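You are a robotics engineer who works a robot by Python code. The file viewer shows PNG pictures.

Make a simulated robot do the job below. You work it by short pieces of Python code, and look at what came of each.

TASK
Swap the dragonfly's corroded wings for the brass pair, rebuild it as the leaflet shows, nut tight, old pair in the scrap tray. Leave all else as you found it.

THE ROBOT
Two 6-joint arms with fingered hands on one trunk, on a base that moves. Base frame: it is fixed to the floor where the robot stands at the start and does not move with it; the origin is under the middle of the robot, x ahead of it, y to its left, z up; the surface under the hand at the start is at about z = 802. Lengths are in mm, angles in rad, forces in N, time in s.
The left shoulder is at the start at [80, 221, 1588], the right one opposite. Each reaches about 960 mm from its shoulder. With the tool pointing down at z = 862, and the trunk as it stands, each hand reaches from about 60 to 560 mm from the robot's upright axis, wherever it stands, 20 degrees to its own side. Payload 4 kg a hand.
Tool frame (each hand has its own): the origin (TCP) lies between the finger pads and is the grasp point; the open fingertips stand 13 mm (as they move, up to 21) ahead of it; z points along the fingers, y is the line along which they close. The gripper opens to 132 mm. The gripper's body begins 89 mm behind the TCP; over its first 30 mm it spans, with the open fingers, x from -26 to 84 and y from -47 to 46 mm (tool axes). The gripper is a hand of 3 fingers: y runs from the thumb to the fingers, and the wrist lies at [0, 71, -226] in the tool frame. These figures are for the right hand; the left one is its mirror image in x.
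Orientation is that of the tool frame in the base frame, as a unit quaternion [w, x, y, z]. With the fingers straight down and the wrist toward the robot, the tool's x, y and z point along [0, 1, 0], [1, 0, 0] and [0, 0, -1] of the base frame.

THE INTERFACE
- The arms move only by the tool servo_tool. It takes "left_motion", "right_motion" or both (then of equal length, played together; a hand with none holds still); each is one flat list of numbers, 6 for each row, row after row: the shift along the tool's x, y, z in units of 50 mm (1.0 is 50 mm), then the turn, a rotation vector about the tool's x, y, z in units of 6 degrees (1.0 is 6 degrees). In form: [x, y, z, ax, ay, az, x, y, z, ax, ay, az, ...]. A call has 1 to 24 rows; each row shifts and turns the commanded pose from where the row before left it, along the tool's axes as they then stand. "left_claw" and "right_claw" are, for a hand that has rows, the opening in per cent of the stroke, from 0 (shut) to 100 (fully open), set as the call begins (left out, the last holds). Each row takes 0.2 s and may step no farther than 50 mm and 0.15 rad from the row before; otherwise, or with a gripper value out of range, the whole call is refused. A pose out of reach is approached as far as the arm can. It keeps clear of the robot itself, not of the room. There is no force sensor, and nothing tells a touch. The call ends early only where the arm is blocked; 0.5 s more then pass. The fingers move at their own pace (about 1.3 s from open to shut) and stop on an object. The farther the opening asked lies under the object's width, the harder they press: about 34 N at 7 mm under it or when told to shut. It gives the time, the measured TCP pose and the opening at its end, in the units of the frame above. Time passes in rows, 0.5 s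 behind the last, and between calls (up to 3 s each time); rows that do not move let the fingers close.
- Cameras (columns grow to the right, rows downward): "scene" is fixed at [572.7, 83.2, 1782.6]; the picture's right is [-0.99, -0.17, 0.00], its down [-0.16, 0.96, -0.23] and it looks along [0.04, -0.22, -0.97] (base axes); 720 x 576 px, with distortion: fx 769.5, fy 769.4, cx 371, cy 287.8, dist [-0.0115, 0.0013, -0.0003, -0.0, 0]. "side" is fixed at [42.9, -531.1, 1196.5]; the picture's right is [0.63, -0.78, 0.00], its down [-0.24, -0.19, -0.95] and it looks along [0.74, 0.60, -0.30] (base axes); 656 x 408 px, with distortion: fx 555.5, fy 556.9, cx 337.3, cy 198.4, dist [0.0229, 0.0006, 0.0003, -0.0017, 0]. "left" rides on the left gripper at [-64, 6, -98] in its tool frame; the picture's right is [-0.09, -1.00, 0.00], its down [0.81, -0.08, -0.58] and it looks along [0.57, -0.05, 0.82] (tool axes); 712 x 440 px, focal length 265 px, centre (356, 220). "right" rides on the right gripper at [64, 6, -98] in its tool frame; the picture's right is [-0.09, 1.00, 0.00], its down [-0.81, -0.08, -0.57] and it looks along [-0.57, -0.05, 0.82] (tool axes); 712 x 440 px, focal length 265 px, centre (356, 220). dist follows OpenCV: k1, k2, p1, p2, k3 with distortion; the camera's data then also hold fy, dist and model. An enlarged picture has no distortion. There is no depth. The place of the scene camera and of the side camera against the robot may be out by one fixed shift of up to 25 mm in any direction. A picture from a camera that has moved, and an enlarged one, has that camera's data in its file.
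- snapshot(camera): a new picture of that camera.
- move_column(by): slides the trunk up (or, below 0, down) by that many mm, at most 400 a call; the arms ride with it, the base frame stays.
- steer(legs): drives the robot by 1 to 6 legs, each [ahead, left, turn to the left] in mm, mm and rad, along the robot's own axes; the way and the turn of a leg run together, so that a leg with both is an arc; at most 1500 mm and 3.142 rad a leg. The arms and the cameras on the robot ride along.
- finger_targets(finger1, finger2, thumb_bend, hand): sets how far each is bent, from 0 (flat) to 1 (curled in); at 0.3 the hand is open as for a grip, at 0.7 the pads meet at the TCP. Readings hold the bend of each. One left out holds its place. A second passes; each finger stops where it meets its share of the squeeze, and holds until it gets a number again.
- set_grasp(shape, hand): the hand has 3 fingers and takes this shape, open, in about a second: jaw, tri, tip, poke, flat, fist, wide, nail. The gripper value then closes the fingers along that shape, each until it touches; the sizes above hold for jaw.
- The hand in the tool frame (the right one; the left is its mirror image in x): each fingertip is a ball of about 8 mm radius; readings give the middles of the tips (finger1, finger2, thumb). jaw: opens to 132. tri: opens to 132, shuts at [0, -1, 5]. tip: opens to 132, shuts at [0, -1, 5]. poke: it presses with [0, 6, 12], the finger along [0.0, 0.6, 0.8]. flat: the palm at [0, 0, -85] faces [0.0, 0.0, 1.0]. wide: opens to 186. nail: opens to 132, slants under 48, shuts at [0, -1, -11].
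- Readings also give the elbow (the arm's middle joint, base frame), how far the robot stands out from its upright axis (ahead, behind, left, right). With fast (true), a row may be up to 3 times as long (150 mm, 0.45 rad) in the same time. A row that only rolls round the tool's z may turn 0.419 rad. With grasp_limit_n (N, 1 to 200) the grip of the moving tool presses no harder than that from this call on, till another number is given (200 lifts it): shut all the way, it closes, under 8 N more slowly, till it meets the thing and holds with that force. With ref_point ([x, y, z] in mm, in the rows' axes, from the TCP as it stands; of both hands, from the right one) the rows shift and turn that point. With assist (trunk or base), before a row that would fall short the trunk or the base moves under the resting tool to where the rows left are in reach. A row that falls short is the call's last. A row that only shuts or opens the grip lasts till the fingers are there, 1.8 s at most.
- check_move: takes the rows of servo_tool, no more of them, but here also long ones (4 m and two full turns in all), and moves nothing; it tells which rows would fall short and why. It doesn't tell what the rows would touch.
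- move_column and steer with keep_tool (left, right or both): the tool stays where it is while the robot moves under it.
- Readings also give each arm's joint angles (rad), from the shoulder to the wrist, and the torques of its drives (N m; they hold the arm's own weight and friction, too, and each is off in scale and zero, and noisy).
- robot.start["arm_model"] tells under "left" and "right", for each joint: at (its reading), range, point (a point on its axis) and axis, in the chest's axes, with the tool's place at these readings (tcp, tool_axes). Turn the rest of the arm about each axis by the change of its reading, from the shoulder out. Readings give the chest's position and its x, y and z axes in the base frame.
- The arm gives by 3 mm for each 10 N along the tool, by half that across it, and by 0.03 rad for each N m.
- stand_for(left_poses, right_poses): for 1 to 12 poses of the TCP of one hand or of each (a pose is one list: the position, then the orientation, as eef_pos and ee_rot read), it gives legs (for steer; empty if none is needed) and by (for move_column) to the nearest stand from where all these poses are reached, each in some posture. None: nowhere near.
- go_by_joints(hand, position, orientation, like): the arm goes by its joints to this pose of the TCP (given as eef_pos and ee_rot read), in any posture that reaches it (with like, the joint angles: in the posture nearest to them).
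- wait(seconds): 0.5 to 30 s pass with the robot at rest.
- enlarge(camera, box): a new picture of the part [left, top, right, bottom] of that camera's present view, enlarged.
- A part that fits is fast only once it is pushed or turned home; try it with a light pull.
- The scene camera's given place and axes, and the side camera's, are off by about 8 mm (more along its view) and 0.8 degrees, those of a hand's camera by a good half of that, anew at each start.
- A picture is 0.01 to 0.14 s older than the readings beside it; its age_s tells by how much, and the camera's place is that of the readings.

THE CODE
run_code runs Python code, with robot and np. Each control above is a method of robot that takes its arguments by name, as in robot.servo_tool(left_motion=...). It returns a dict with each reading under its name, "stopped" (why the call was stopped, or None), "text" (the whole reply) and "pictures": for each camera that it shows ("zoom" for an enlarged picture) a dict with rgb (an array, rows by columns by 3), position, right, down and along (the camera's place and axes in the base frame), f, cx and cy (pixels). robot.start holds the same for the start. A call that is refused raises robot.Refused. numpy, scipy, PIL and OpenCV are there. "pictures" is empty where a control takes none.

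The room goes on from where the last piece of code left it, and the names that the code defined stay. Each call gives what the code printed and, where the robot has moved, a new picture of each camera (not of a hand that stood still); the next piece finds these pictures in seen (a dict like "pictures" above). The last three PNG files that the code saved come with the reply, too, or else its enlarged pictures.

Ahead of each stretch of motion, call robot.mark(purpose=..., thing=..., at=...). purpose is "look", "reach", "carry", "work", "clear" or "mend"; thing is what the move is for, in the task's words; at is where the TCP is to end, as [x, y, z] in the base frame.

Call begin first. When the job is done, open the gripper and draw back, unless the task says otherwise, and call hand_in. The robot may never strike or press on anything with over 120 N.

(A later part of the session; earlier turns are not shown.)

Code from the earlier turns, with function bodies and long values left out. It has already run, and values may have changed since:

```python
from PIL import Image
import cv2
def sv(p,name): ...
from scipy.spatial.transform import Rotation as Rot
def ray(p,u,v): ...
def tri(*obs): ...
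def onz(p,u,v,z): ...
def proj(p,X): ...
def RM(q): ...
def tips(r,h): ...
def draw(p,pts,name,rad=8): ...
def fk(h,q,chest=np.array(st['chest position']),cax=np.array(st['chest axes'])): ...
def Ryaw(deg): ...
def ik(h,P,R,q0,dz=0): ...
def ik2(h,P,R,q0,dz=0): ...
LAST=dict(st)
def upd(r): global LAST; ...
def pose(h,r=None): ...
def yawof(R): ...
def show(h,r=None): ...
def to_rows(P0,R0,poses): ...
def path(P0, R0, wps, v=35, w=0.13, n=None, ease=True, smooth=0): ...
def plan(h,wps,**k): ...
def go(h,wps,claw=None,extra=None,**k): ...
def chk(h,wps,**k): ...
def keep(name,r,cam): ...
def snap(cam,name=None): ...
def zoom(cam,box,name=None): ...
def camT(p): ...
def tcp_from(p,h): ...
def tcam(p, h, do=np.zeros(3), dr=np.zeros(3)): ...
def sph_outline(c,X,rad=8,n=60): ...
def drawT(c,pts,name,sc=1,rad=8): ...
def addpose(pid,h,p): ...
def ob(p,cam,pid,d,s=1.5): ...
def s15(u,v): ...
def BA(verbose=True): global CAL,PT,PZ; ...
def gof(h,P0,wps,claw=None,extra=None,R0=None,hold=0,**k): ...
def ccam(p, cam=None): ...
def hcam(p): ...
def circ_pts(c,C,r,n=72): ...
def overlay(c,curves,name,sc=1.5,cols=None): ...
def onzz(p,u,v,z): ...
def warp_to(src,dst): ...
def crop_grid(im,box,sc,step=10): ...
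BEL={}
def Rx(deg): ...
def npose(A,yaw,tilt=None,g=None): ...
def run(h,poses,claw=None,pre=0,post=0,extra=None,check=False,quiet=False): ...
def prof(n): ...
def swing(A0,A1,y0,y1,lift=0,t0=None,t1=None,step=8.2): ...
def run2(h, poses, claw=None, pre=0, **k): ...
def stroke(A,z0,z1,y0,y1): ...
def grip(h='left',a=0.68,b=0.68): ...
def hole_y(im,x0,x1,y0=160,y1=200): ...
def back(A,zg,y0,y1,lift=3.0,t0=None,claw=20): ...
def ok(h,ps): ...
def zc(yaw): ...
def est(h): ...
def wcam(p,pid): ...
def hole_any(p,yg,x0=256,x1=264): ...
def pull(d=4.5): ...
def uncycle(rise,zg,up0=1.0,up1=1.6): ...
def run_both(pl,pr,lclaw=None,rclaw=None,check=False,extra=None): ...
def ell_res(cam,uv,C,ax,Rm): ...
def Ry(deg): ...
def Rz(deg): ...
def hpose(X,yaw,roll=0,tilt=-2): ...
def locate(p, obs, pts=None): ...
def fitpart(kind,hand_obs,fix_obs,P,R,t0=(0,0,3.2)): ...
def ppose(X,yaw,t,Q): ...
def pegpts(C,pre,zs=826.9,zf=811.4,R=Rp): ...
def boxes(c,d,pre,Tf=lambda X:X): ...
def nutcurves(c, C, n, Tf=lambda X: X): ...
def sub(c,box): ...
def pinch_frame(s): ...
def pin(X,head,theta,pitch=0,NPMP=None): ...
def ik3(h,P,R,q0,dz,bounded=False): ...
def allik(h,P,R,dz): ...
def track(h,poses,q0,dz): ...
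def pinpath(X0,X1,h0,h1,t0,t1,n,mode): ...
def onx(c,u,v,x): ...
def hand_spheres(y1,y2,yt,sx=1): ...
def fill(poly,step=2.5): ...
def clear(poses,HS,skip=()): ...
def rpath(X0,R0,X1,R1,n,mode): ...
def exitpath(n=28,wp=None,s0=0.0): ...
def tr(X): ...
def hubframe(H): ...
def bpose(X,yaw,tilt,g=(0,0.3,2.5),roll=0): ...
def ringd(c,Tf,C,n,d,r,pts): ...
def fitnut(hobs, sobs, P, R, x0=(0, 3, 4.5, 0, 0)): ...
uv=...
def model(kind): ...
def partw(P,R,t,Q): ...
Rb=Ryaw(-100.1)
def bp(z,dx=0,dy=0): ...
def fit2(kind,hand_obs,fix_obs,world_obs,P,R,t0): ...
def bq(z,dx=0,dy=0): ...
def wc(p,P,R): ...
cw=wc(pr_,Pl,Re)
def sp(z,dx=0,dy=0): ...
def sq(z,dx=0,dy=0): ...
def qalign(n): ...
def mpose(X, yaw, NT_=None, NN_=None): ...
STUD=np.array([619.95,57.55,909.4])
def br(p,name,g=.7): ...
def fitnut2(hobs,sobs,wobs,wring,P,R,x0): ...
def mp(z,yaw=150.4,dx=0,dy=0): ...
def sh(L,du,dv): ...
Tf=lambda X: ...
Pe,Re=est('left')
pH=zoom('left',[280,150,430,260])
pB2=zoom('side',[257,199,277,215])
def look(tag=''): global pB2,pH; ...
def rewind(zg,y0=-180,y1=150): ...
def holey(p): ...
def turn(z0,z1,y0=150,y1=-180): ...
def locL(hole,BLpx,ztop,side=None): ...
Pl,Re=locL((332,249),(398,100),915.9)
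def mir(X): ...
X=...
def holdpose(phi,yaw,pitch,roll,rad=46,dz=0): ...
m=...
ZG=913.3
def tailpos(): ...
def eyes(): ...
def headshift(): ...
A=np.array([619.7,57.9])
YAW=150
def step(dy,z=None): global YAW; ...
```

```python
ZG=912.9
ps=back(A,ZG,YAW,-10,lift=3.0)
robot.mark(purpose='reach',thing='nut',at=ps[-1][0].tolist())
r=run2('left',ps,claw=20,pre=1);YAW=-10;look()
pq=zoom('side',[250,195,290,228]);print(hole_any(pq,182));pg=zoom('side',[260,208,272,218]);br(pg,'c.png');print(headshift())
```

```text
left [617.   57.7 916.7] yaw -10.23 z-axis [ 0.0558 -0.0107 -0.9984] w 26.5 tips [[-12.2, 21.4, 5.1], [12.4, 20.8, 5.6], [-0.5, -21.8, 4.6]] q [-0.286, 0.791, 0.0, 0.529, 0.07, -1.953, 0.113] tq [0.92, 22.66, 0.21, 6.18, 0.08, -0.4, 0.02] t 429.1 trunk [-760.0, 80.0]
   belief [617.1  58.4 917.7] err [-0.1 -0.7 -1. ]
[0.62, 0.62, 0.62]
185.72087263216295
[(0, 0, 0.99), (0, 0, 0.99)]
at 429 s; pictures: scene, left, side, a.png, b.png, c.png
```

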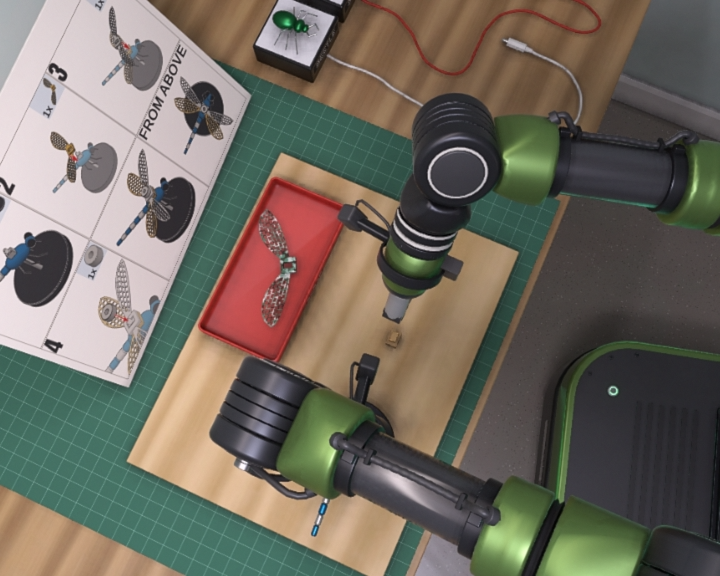

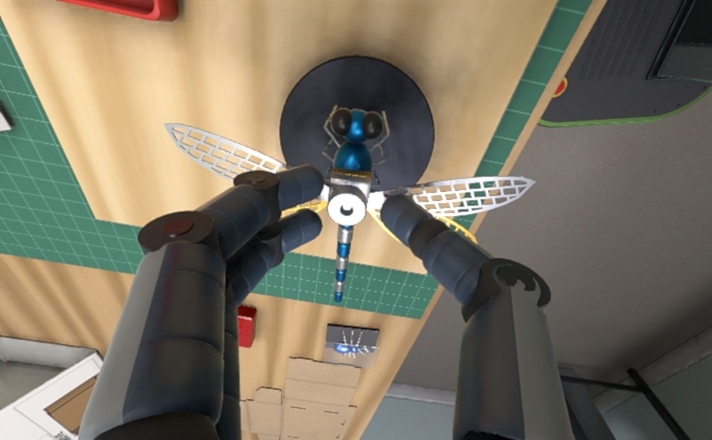

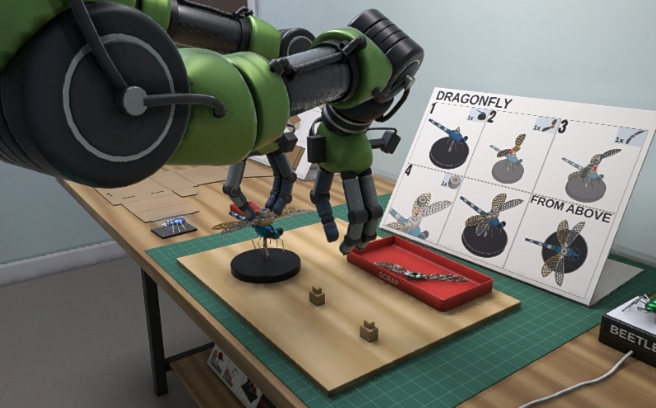

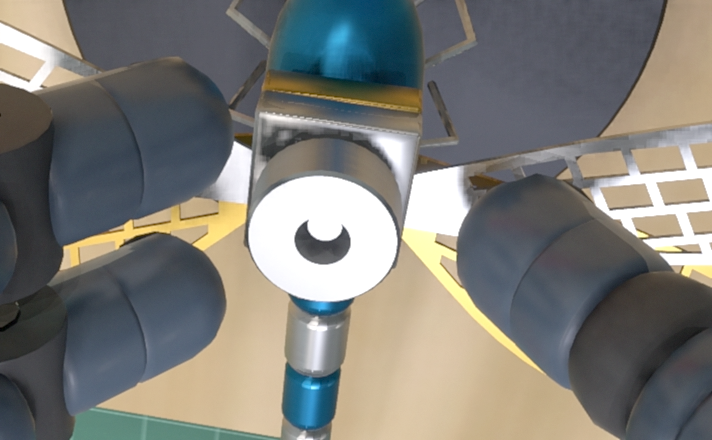

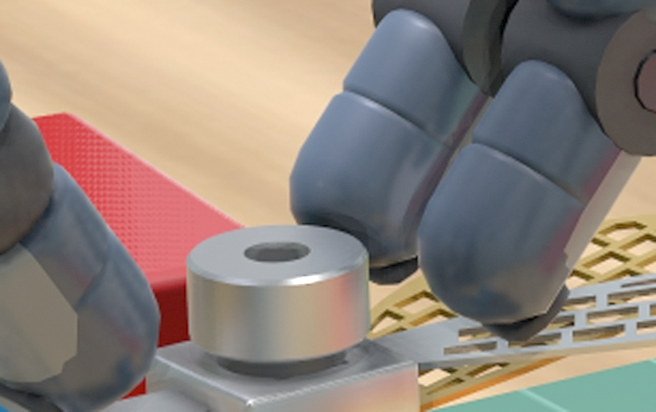

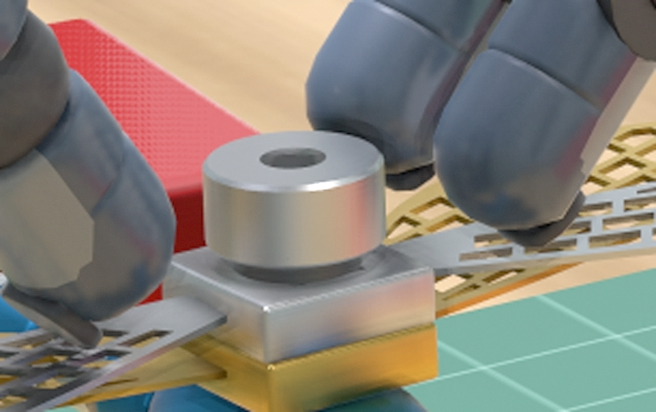

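```python
robot.mark(purpose='work',thing='nut',at=npose([A[0],A[1],ZG],-60)[0].tolist())
grip('left',0.68,0.68)
for i in range(5):
    hs=step(16,ZG-0.3-0.03*i)
    t=np.array(LAST['left_fingertips'])
    if max(abs(hs[0][0]),abs(hs[0][1]))>=4 or t[:2,1].min()<8.5: break
look();br(eyes(),'c.png');None
```

```text
left [617.1  57.6 916.8] yaw -10.23 z-axis [ 0.0558 -0.0107 -0.9984] w 14.2 tips [[-12.0, 11.8, 6.4], [11.3, 12.8, 5.2], [0.9, -13.5, 5.2]] q [-0.284, 0.791, 0.0, 0.531, 0.07, -1.953, 0.113] tq [0.47, 21.37, 0.1, 6.21, 0.08, -0.5, -0.06] t 430.6 trunk [-760.0, 80.0]
yaw -26 read -25.8 head [(0, 1, 0.99), (0, 1, 0.99)] tips [[-12.4, 13.2, 5.5], [12.5, 11.0, 4.6], [0.3, -12.4, 2.0]] tq [0.07, -1.06, -0.21] z [617.8  58.6 915.3] hole 165.0
yaw -42 read -41.8 head [(0, 1, 0.99), (0, 1, 0.99)] tips [[-11.6, 10.9, 5.4], [11.9, 12.7, 6.3], [0.0, -13.7, 5.2]] tq [-0.23, -0.92, -0.19] z [617.8  58.1 915.3] hole 185.3
yaw -58 read -58.1 head [(-1, 1, 0.98), (-1, 0, 0.99)] tips [[-12.3, 13.5, 7.6], [11.7, 13.3, 7.1], [0.0, -13.7, 5.2]] tq [-0.22, -1.01, -0.31] z [617.7  60.6 915.9] hole 185.2
yaw -74 read -74.1 head [(0, 1, 0.99), (0, -1, 0.99)] tips [[-12.3, 13.9, 5.9], [11.5, 13.9, 4.9], [-0.1, -11.1, 5.2]] tq [0.0, -0.82, -0.32] z [618.5  61.4 915.3] hole 181.9
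yaw -90 read -90.1 head [(-1, 1, 0.98), (-1, -1, 0.99)] tips [[-12.3, 13.9, 5.9], [12.3, 12.7, 4.9], [-0.1, -11.1, 5.2]] tq [-0.44, -0.82, -0.4] z [619.5  60.6 914.3] hole nan
[0.66, 0.68, 0.69]
at 436 s; pictures: scene, left, side, a.png, b.png, c.png
```

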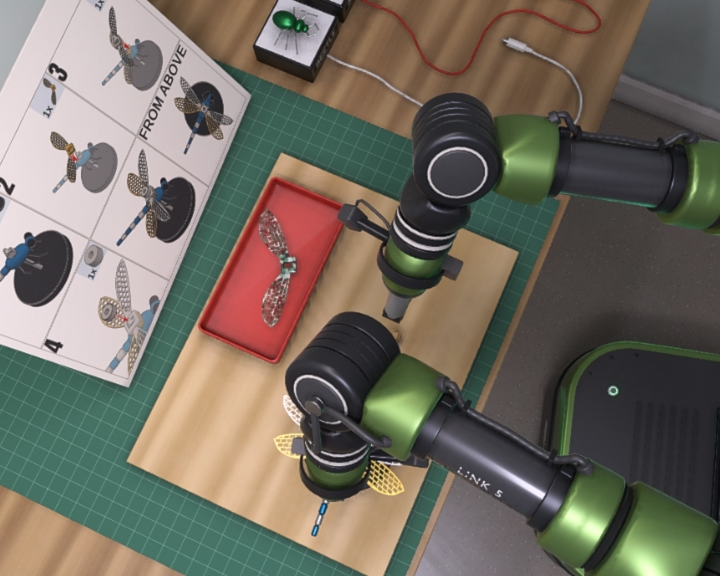

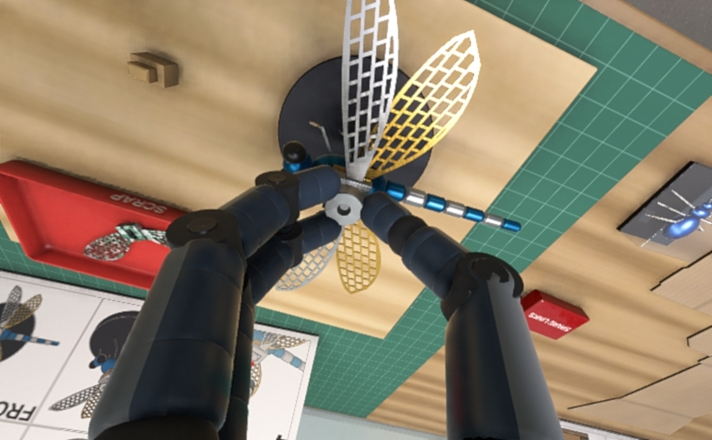

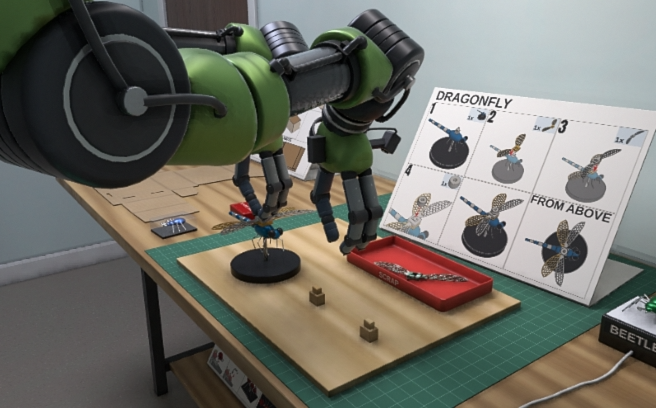

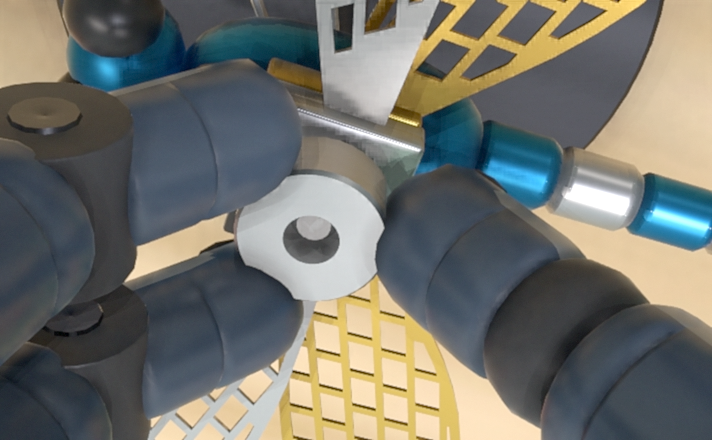

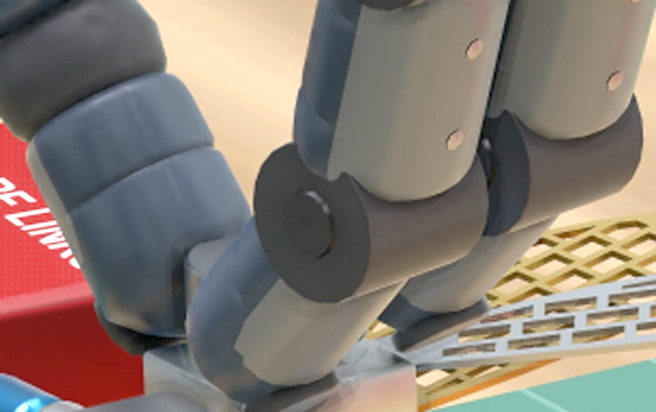

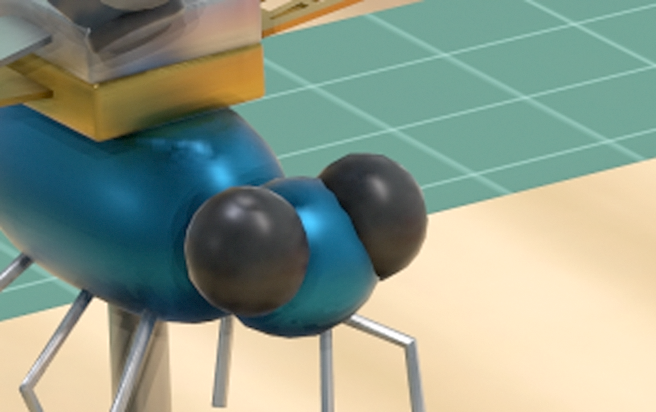

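```python
show('left')
q=np.array(LAST['left_joint angles'])
def jac(q):
    p0,R0,_=fk('left',q);J=[]
    for i in (0,1,3,4,5,6):
        d=q.copy();d[i]+=1e-5;p1,R1,_=fk('left',d)
        J.append(np.r_[(p1-p0)/1e-5/1000,Rot.from_matrix(R1@R0.T).as_rotvec()/1e-5])
    return np.array(J).T,R0
J,R0=jac(q);print((R0.T@J[3:,5]).round(3),(R0.T@J[:3,5]).round(3))
Aw=J[3:,3:];dt=np.array([-0.44,-0.82,-0.4])-np.array([0.02,0.0,-0.09])
M=np.linalg.solve(Aw.T,dt);r_=R0@np.array([0,-.0686,.230]);u=r_/np.linalg.norm(r_)
T=(M@u)/u[2];print('M',M.round(2),'torque about z',T.round(2),'lateral force',(np.cross(M-[0,0,T],r_)/(r_@r_)).round(1))
```

```text
left [619.5  60.6 914.3] yaw -90.12 z-axis [ 0.0019 -0.0599 -0.9982] w 13.0 tips [[-12.3, 13.9, 5.9], [12.3, 12.7, 4.9], [-0.1, -11.1, 5.2]] q [-0.384, 0.59, 0.0, 0.89, -0.593, -1.716, -1.203] tq [-0.65, 18.68, 0.27, 5.71, -0.44, -0.82, -0.4] t 436.1 trunk [-760.0, 80.0]
[-0.     0.643 -0.766] [0.091 0.    0.   ]
M [0.77 0.65 0.1 ] torque about z -0.05 lateral force [-2.8  3.1  0.7]
at 436 s; pictures: none, as the robot has not moved
```

```python
A=np.array([620.0,57.2])
r=upd(robot.finger_targets(finger1=0.695,finger2=0.685,thumb_bend=0.695,hand='left'));show('left');print(LAST['left_bend'],headshift())
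for i in range(3):
    hs=step(14,ZG-0.45)
    t=np.array(LAST['left_fingertips'])
    if max(abs(hs[0][0]),abs(hs[0][1]))>=5 or t[:2,1].min()<7.5: break
look();br(eyes(),'c.png');None
```

```text
left [619.5  60.3 916.8] yaw -90.46 z-axis [ 0.0018 -0.0619 -0.9981] w 11.7 tips [[-12.0, 12.1, 6.4], [12.1, 11.1, 5.6], [-0.3, -12.9, 5.7]] q [-0.386, 0.59, 0.0, 0.892, -0.593, -1.716, -1.206] tq [0.62, 17.49, -0.23, 5.67, -0.43, -0.87, -0.36] t 436.9 trunk [-760.0, 80.0]
[0.67, 0.68, 0.69] [(-1, 1, 0.98), (0, -2, 0.99)]
yaw -104 read -103.8 head [(-1, 1, 0.98), (-1, -1, 0.99)] tips [[-11.6, 12.8, 3.6], [11.5, 12.0, 4.2], [0.0, -12.0, 5.0]] tq [-0.22, -0.14, -0.25] z [619.8  60.8 916.3] hole nan
yaw -118 read -117.9 head [(-1, 1, 0.98), (-1, 0, 0.99)] tips [[-11.3, 12.5, 5.7], [11.5, 12.0, 4.2], [-0.6, -12.3, 3.6]] tq [-0.11, 0.0, -0.13] z [620.8  60.5 915.9] hole nan
yaw -132 read -132.0 head [(-1, 1, 0.99), (-1, 1, 0.98)] tips [[-11.5, 10.3, 4.7], [12.3, 12.3, 2.4], [-0.2, -12.9, 3.5]] tq [-0.15, 0.24, -0.1] z [621.9  59.9 915. ] hole nan
[0.68, 0.68, 0.66]
at 440 s; pictures: scene, left, side, a.png, b.png, c.png
```

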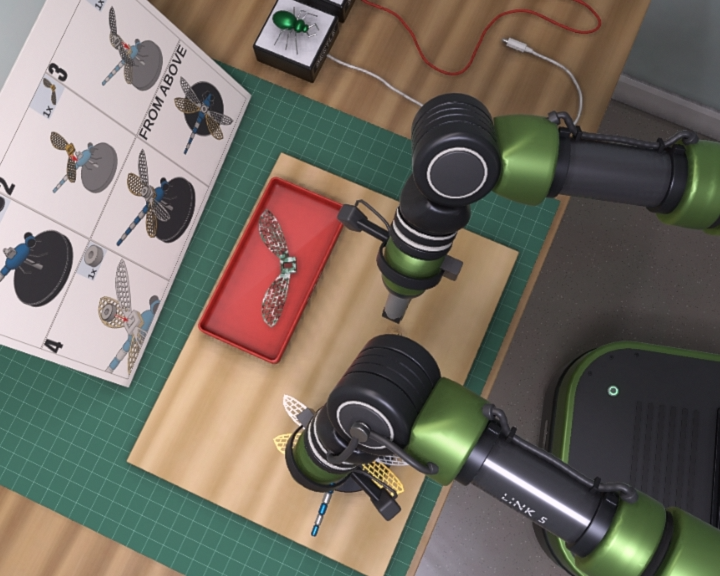

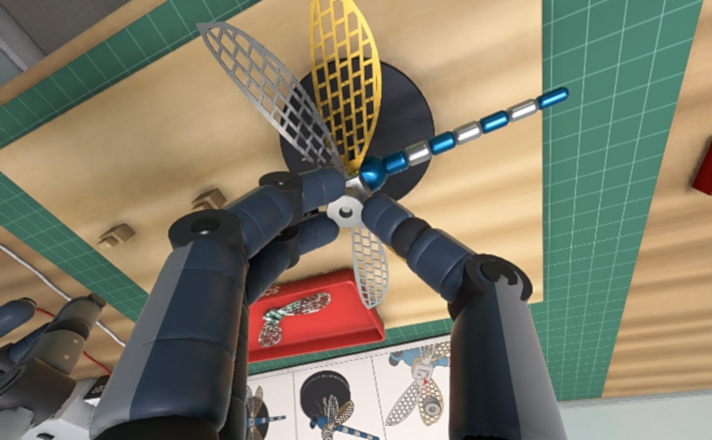

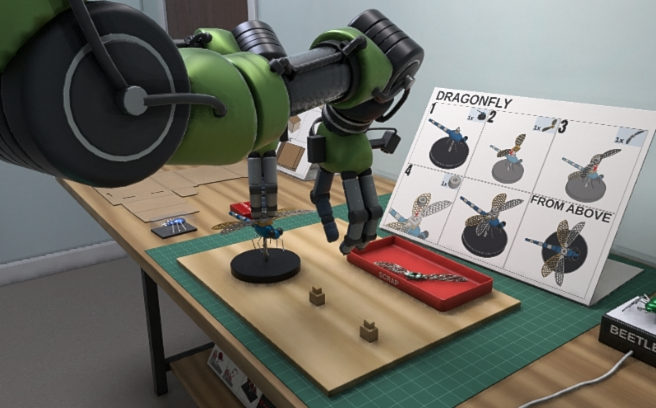

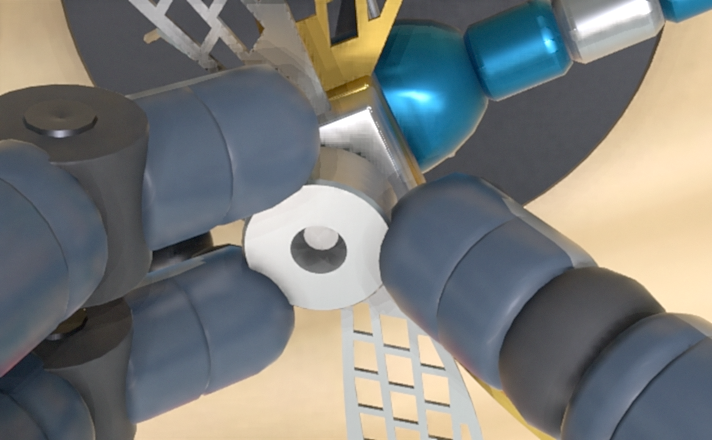

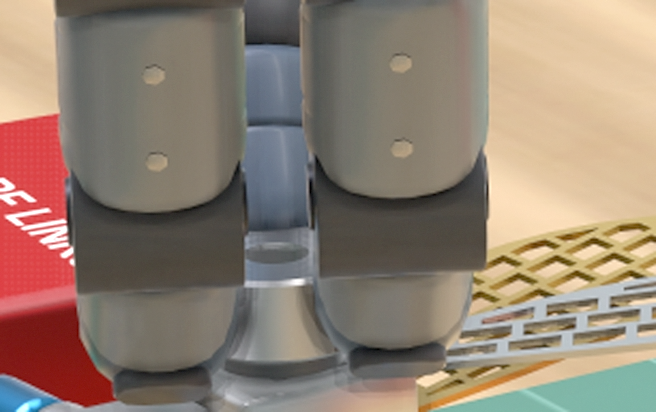

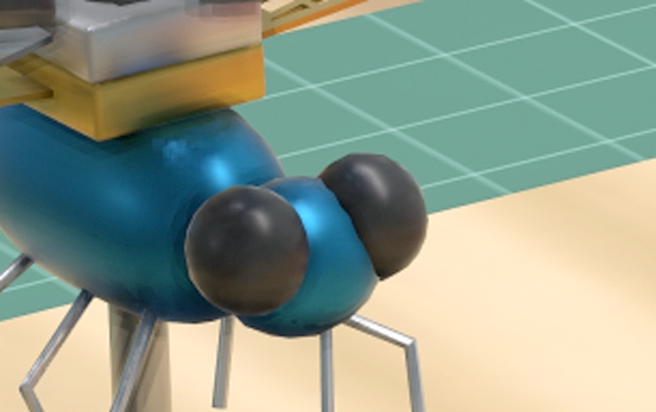

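```python
pg_old=pg
pg2=zoom('side',[260,208,272,218])
def prof_(p,x0,x1,y0,y1): return p['rgb'][y0:y1,x0:x1].astype(float).mean(2).mean(1)
a=prof_(pg_old,286,298,120,205);b=prof_(pg2,286,298,120,205)
for y in range(135,200,2): print(y,round(a[y-120]),round(b[y-120]))
im=np.hstack([cv2.resize(q['rgb'][110:400,220:380],None,fx=2.2,fy=2.2,interpolation=cv2.INTER_CUBIC) for q in(pg_old,pg2)]);Image.fromarray(np.clip((im/255.)**.7*290,0,255).astype(np.uint8)).save('a.png')
```

```text
135 132 37
137 132 55
139 132 66
141 132 65
143 133 66
145 132 65
147 120 76
149 93 104
151 82 93
153 74 89
155 48 67
157 47 53
159 48 53
161 48 53
163 48 53
165 45 53
167 61 50
169 108 64
171 136 79
173 130 78
175 130 78
177 129 78
179 129 78
181 129 77
183 129 77
185 127 73
187 121 126
189 122 134
191 116 135
193 105 117
195 102 108
197 102 110
199 102 110
at 440 s; pictures: a.png
```

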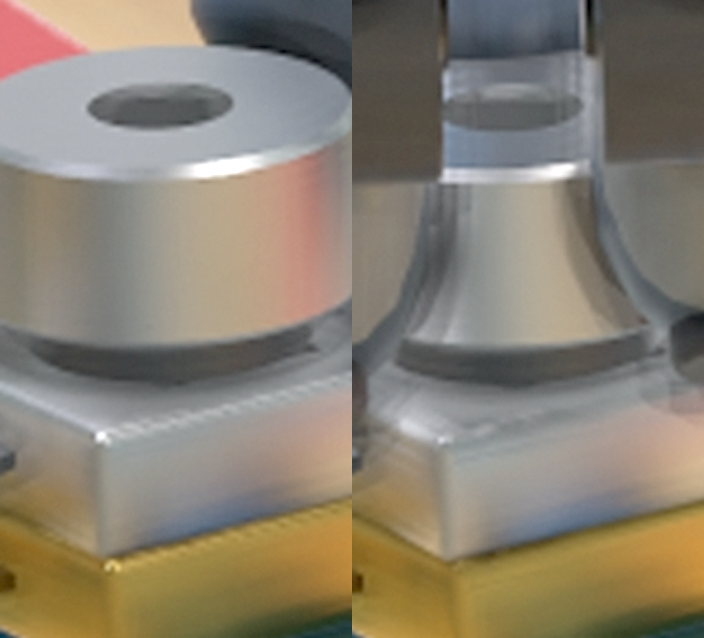

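```python
def Tz(yaw,dt):
    q,c=ik3('left',*npose([620,57.5,911.5],yaw),LAST['left_joint angles'],-80);J,R0=jac(q)
    M=np.linalg.solve(J[3:,3:].T,np.array(dt));r_=R0@np.array([0,-.0686,.230]);u=r_/np.linalg.norm(r_);T=(M@u)/u[2]
    w=np.linalg.solve(J[3:,3:],u/u[2])
    return T.round(2),np.cross(M-[0,0,T],r_).round(2)/(r_@r_),w.round(2)
for yaw,t in ((-15,[0.07,0.05,-0.17]),(-35,[-0.11,-0.03,-0.06]),(-55,[-0.17,-0.08,-0.09]),(-75,[0.04,0.01,-0.12]),(-95,[-0.01,0.15,-0.07]),(-115,[0.02,-0.32,-0.24]),(-135,[0.08,0.11,-0.02]),(-155,[0.06,-0.08,-0.11]),(-175,[0.1,0,-0.07])): print('free',yaw,*Tz(yaw,t))
for yaw,t in ((-26,[0.07,-1.06,-0.21]),(-42,[-0.23,-0.92,-0.19]),(-58,[-0.22,-1.01,-0.31]),(-74,[0,-0.82,-0.32]),(-90,[-0.44,-0.82,-0.4]),(-104,[-0.22,-0.14,-0.25]),(-118,[-0.11,0,-0.13]),(-132,[-0.15,0.24,-0.1])): print('seated',yaw,*Tz(yaw,t))
show('left')
```

```text
free -15 -0.15 [ 0.         -0.52075293 -0.        ] [0.43 0.01 1.08]
free -35 -0.11 [-0.          0.34716868  0.        ] [ 0.41 -0.12  1.07]
free -55 -0.13 [-0.34716876  0.69433753  0.17358438] [ 0.35 -0.24  1.04]
free -75 -0.11 [-0.34716883 -0.17358442 -0.        ] [ 0.24 -0.33  0.99]
free -95 -0.13 [ 0.34716885 -0.17358443 -0.        ] [ 0.12 -0.39  0.95]
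free -115 -0.1 [-1.56225966  0.52075322 -0.        ] [-0.   -0.41  0.94]
free -135 -0.07 [ 0.17358437 -0.34716874 -0.        ] [-0.13 -0.39  0.97]
free -155 -0.11 [-0.69433731 -0.         -0.17358433] [-0.28 -0.32  1.05]
free -175 -0.12 [-0.34716861 -0.34716861 -0.        ] [-0.42 -0.19  1.16]
seated -26 -0.13 [-4.33960811  0.86792162  1.04150595] [ 0.43 -0.06  1.08]
seated -42 -0.14 [-3.4716871   2.08301226  0.86792177] [ 0.39 -0.16  1.07]
seated -58 -0.14 [-3.81885654  2.25659705  0.86792194] [ 0.33 -0.25  1.04]
seated -74 -0.05 [-3.47168829  1.38867532  0.52075324] [ 0.25 -0.33  1.  ]
seated -90 -0.14 [-2.95093523  3.12451966  0.6943377 ] [ 0.15 -0.38  0.96]
seated -104 -0.19 [-0.69433768  1.21509094  0.17358442] [ 0.07 -0.4   0.94]
seated -118 -0.12 [-0.1735844  0.5207532  0.1735844] [-0.02 -0.41  0.94]
seated -132 -0.17 [0.86792187 0.34716875 0.17358437] [-0.11 -0.39  0.97]
left [621.9  59.9 915. ] yaw -131.98 z-axis [-0.0439 -0.0474 -0.9979] w 12.2 tips [[-11.5, 10.3, 4.7], [12.3, 12.3, 2.4], [-0.2, -12.9, 3.5]] q [-0.386, 0.45, 0.0, 1.117, -0.609, -1.365, -1.85] tq [-0.82, 19.45, 0.46, 8.61, -0.15, 0.24, -0.1] t 440.2 trunk [-760.0, 80.0]
at 440 s; pictures: none, as the robot has not moved
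```

```python
r=upd(robot.finger_targets(finger1=0.715,finger2=0.71,thumb_bend=0.72,hand='left'));show('left');print(LAST['left_bend'],headshift())
look('0')
t=np.array(LAST['left_fingertips'])
if t[:2,1].min()>6.5:
    hs=step(14,ZG-0.45)
    look();br(eyes(),'c.png')
```

```text
left [621.6  61.4 917. ] yaw -131.88 z-axis [-0.0375 -0.0477 -0.9982] w 8.5 tips [[-12.7, 10.5, 6.3], [11.9, 12.7, 9.6], [0.6, -10.0, 5.5]] q [-0.384, 0.452, 0.0, 1.124, -0.607, -1.367, -1.854] tq [-2.33, 17.09, 0.5, 6.68, 0.68, 0.33, 0.05] t 441.1 trunk [-760.0, 80.0]
[0.68, 0.65, 0.7] [(1, 2, 0.99), (2, -1, 0.99)]
[0.68, 0.65, 0.7]
yaw -146 read -146.0 head [(3, 4, 0.97), (6, -5, 0.98)] tips [[-12.7, 10.5, 6.3], [11.9, 12.7, 9.6], [0.6, -10.0, 5.5]] tq [0.26, 0.01, -0.16] z [622.8  59.1 917.7] hole nan
[0.68, 0.65, 0.7]
at 442 s; pictures: scene, left, side, a.png, b.png, c.png
```

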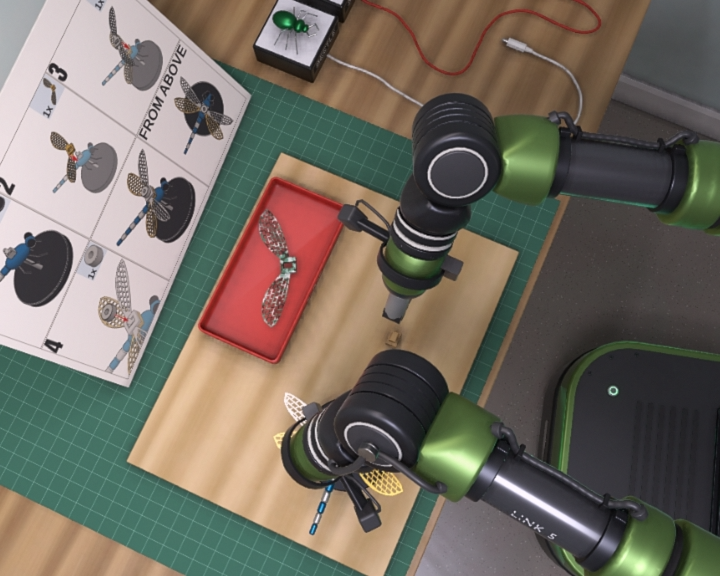

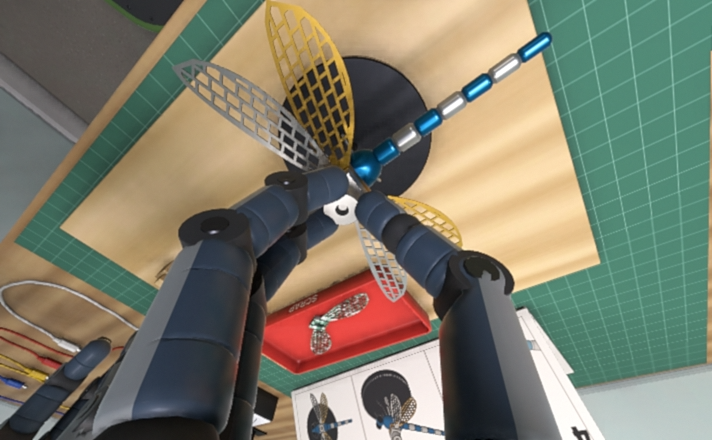

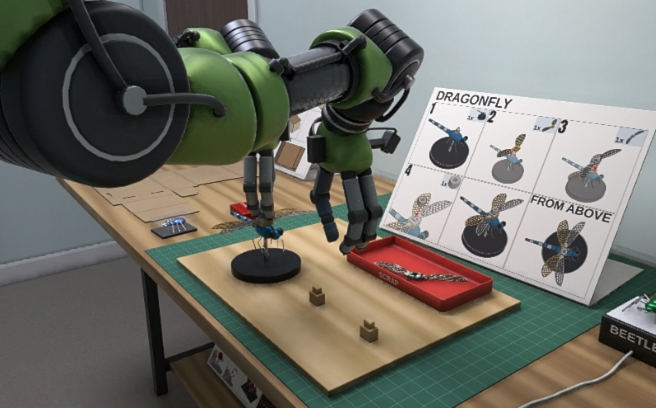

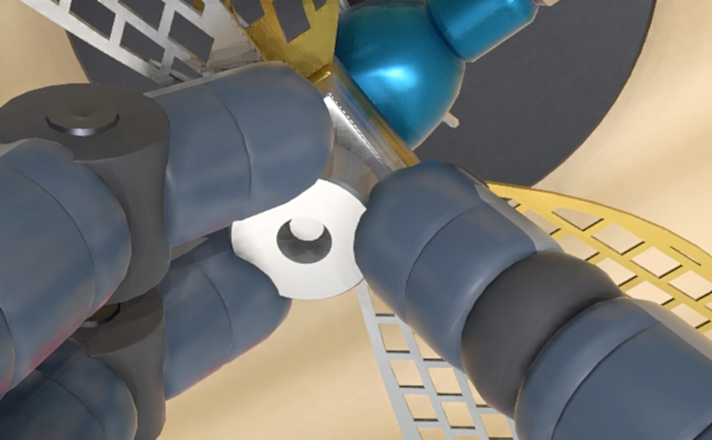

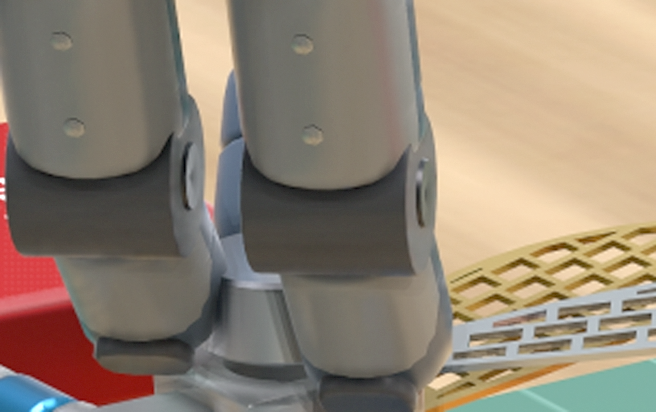

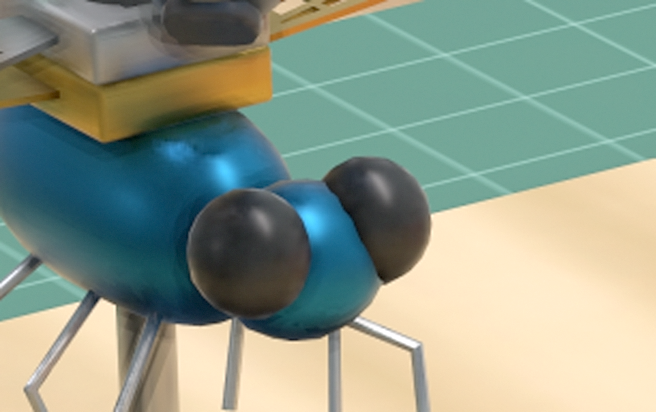

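```python
P,R=BEL['left']
robot.mark(purpose='clear',thing='nut',at=(P+[0,0,4]).tolist())
r=run('left',[(P+[0,0,1.5],R),(P+[0,0,3],R)],claw=20,pre=2)
look();br(eyes(),'c.png');print(headshift())
pw2=zoom('scene',[290,480,370,550],'d.png')
```

```text
left [622.   58.5 919.2] yaw -146.21 z-axis [-0.052  -0.0379 -0.9979] w 27.8 tips [[-11.6, 22.3, 6.1], [11.8, 22.5, 4.4], [-0.1, -23.0, 3.9]] q [-0.374, 0.41, 0.0, 1.192, -0.538, -1.246, -2.094] tq [0.67, 17.49, 0.09, 7.26, -0.38, 0.09, -0.05] t 443.6 trunk [-760.0, 80.0]
   belief [622.2  58.7 919.7] err [-0.2 -0.2 -0.5]
[0.62, 0.62, 0.61]
[(3, 4, 0.97), (6, -5, 0.98)]
at 444 s; pictures: scene, left, side, b.png, c.png, d.png
```

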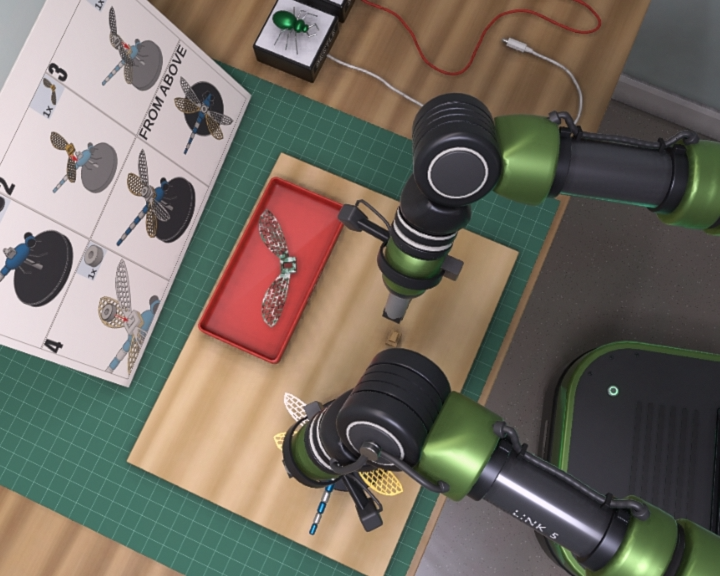

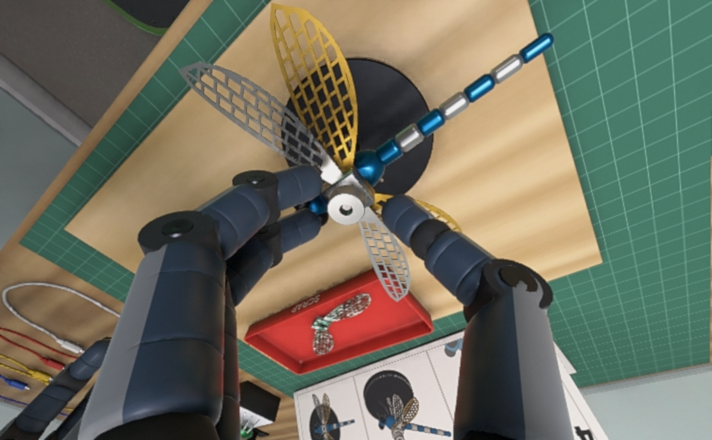

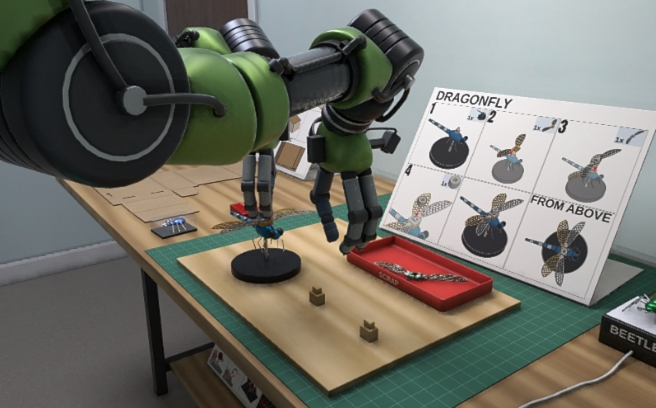

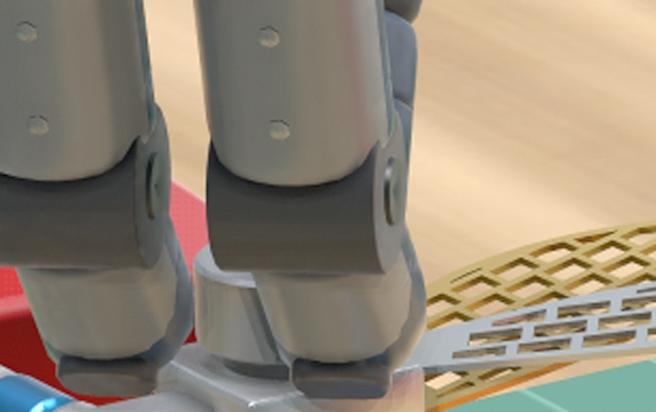

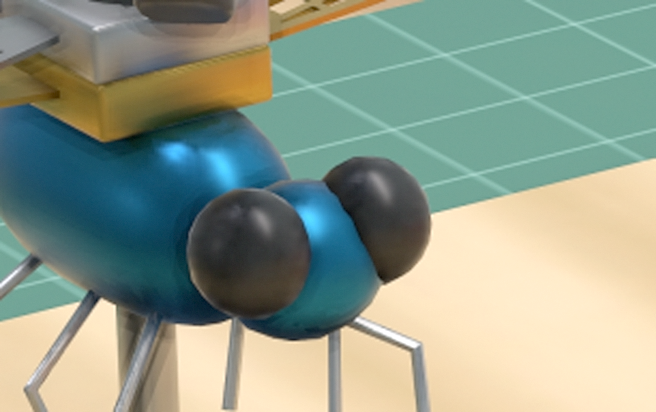

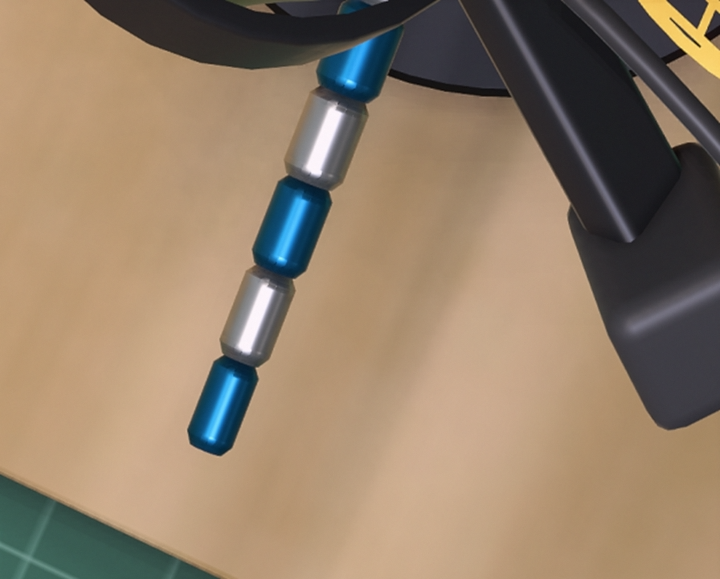

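```python
br(pH,'a.png')
im=pH['rgb'].astype(float).mean(2)
m=(im[150:330,230:420]>225).astype(np.uint8);cn,_=cv2.findContours(m,cv2.RETR_EXTERNAL,cv2.CHAIN_APPROX_NONE);cn=max(cn,key=len)
el=cv2.fitEllipse(cn);uv=np.array(el[0])+[230,150];print(uv,el[1])
Pe,Re=est('left');cw=wc(pH,Pe,Re);X=onzz(cw,*uv,912.63);print('nut by hand camera',X.round(2),'tool',(Re.T@(X-Pe)).round(2),Pe.round(2),BEL['left'][0].round(2))
T=onzz(ccam(pw2,'scene'),208,452,880.1);print(T.round(1),np.degrees(np.arctan2(*(X-T)[1::-1])))
```

```text
Traceback (most recent call last):
  File "code206", line 3, in <module>
    m=(im[150:330,230:420]>225).astype(np.uint8);cn,_=cv2.findContours(m,cv2.RETR_EXTERNAL,cv2.CHAIN_APPROX_NONE);cn=max(cn,key=len)
                                                                                                                     ~~~^^^^^^^^^^^^
ValueError: max() iterable argument is empty
at 444 s; pictures: a.png
```

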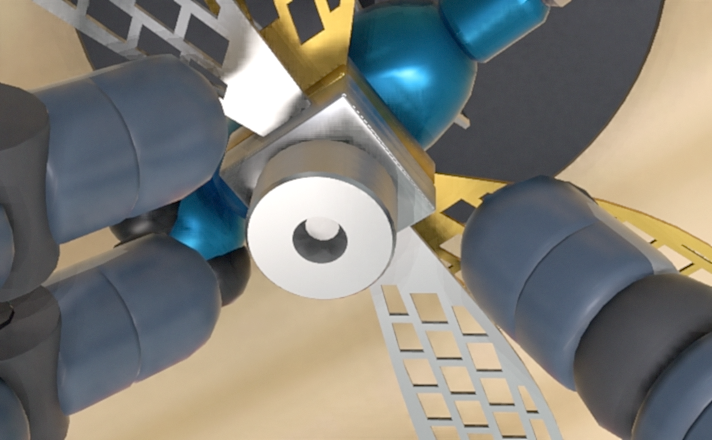

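```python
Pe,Re=est('left');cw=wc(pH,Pe,Re);X=onzz(cw,320,240,912.63);print('nut by hand camera',X.round(2),'tool',(Re.T@(X-Pe)).round(2),Pe.round(2),BEL['left'][0].round(2))
T=onzz(ccam(pw2,'scene'),208,452,880.1);print(T.round(1),np.degrees(np.arctan2(*(X-T)[1::-1])))
# nut from the fixed side camera: shift of hub edge since before
cd=ccam(pB2,'side');print(proj(cd,STUD+Rb@[9.75,9.75,7.75]),'seen 425,366')
drawT(dict(cd,rgb=br(pB2,'b.png')),[Pe+Re@np.array(t) for t in LAST['left_fingertips']],'b.png',1.5,7.7)
```

```text
nut by hand camera [620.31  55.67 912.63] tool [2.16 2.53 6.34] [621.54  59.11 918.79] [622.2   58.69 919.71]
[641.5 161.5 880.1] -101.31269544686504
[418.00354055 357.91385275] seen 425,366
at 444 s; pictures: b.png
```

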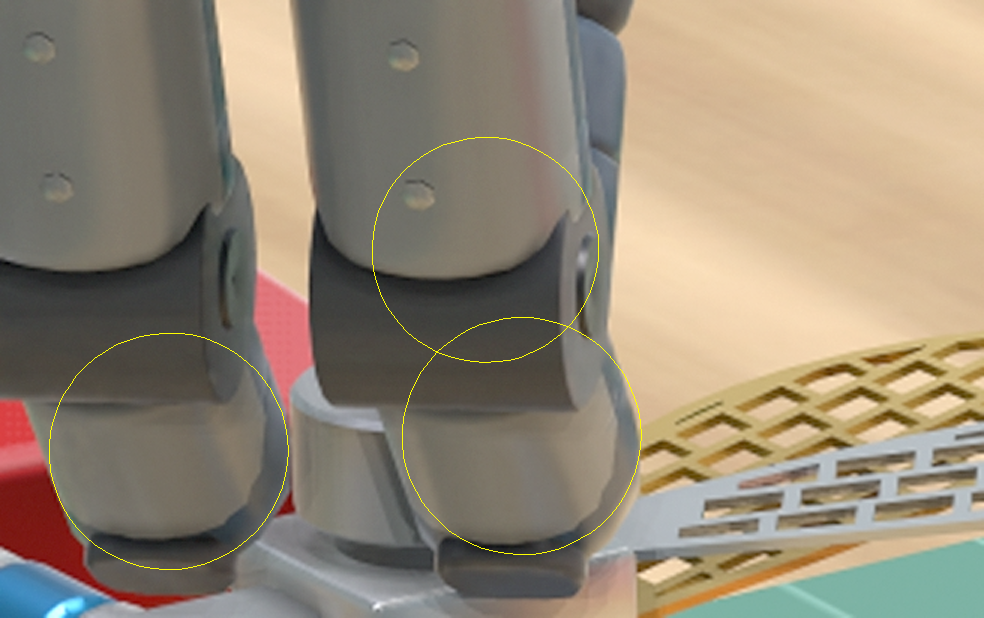

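```python
BEL['left']=(Pe,Re);A=np.array([620.25,56.1]);ZG=911.8;YAW=-134
tg=npose([A[0],A[1],ZG+zc(YAW)],YAW)
robot.mark(purpose='reach',thing='nut',at=tg[0].tolist())
r=run('left',path(Pe,Re,[(npose([A[0],A[1],ZG+2],-139)),tg],n=4));look()
print(est('left')[0])
```

```text
left [622.8  58.1 916.5] yaw -133.84 z-axis [-0.0413 -0.0437 -0.9982] w 27.2 tips [[-11.8, 22.1, 4.9], [11.8, 22.5, 4.4], [-0.1, -23.0, 3.9]] q [-0.387, 0.452, 0.0, 1.117, -0.607, -1.346, -1.876] tq [0.2, 18.74, 0.2, 6.96, -0.57, 0.04, 0.01] t 445.1 trunk [-760.0, 80.0]
   belief [622.1  58.  916.1] err [0.7 0.1 0.4]
[0.62, 0.62, 0.62]
[622.78231128  58.6038539  915.32409565]
at 445 s; pictures: scene, left, side, a.png, b.png
```

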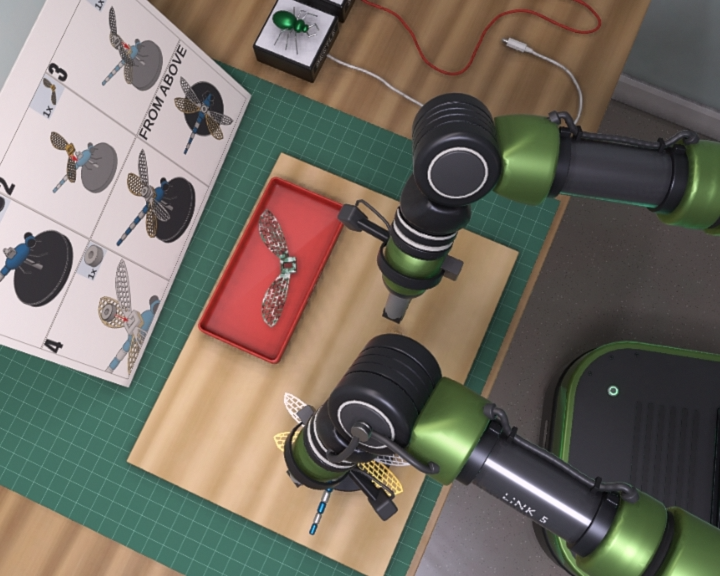

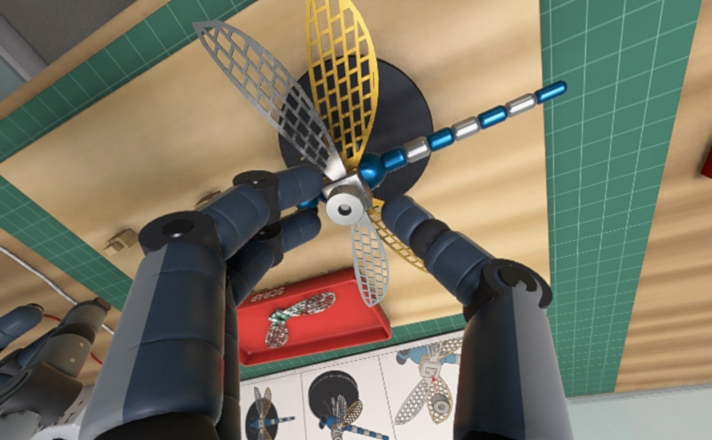

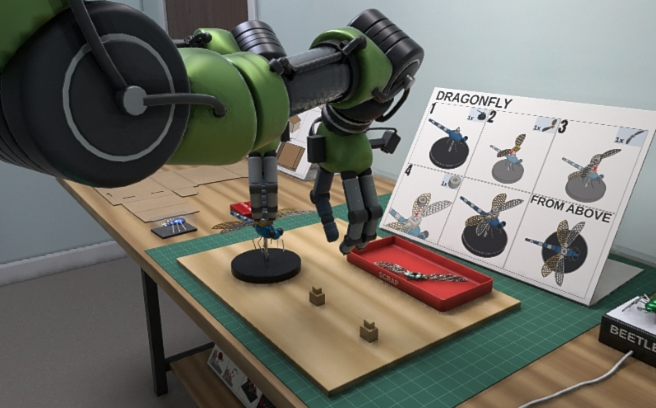

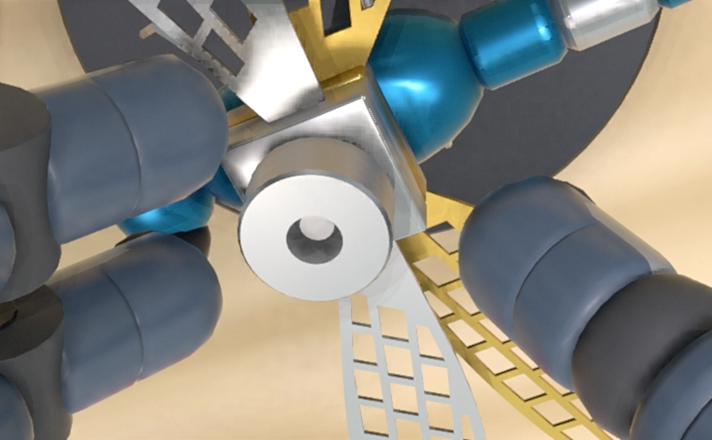

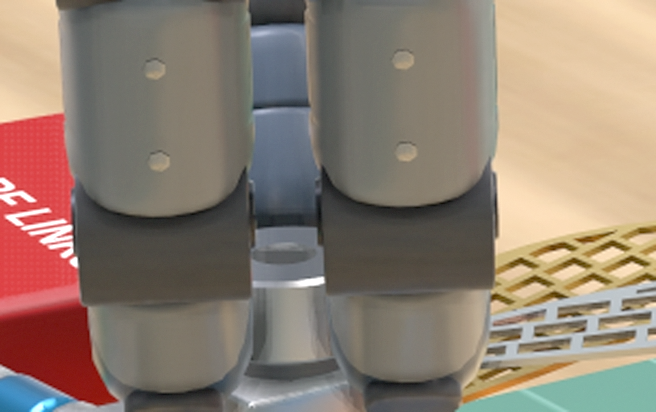

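```python
E0=eyes()['rgb'];pg_ref=zoom('side',[260,208,272,218])
def tail():
    p=zoom('scene',[290,480,370,550]);im=p['rgb'].astype(float);m=(im[...,2]>im[...,0]+40)&(im[...,2]>im[...,1]+8);m[:330]=0;m[480:]=0
    ys,xs=np.nonzero(m);return onzz(ccam(p,'scene'),xs.mean(),ys.mean(),880)
T0=tail()
robot.mark(purpose='work',thing='nut',at=npose([A[0],A[1],ZG],-158)[0].tolist())
r=upd(robot.finger_targets(finger1=0.705,finger2=0.705,thumb_bend=0.715,hand='left'));show('left');print(LAST['left_bend'],headshift(),(tail()-T0).round(2))
look('0')
t=np.array(LAST['left_fingertips'])
if t[:2,1].min()>6.5:
    hs=step(12,ZG);print(LAST['left_joint torques'],(tail()-T0).round(2))
    look()
```

```text
left [622.   57.9 916.7] yaw -133.68 z-axis [-0.0457 -0.0441 -0.998 ] w 12.9 tips [[-11.5, 13.4, 7.3], [12.7, 11.2, 6.0], [-0.3, -12.7, 4.2]] q [-0.387, 0.452, 0.0, 1.117, -0.604, -1.349, -1.878] tq [0.4, 17.64, 0.07, 7.22, -0.75, 0.15, 0.0] t 446.6 trunk [-760.0, 80.0]
[0.66, 0.68, 0.69] [(0, 2, 0.99), (-1, 5, 0.99)] [-1.22 -0.14  0.  ]
[0.66, 0.68, 0.69]
yaw -146 read -146.1 head [(-7, 3, 0.99), (-7, 4, 0.99)] tips [[-12.5, 14.7, 7.6], [11.4, 9.1, 5.3], [-0.3, -10.2, 1.7]] tq [-0.44, -0.39, -0.3] z [622.5  56.1 915.9] hole nan
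[1.33, 16.09, 0.2, 7.13, -0.44, -0.39, -0.3] [-1.89 -0.1   0.  ]
[0.65, 0.7, 0.67]
at 448 s; pictures: scene, left, side, b0.png, a.png, b.png
```

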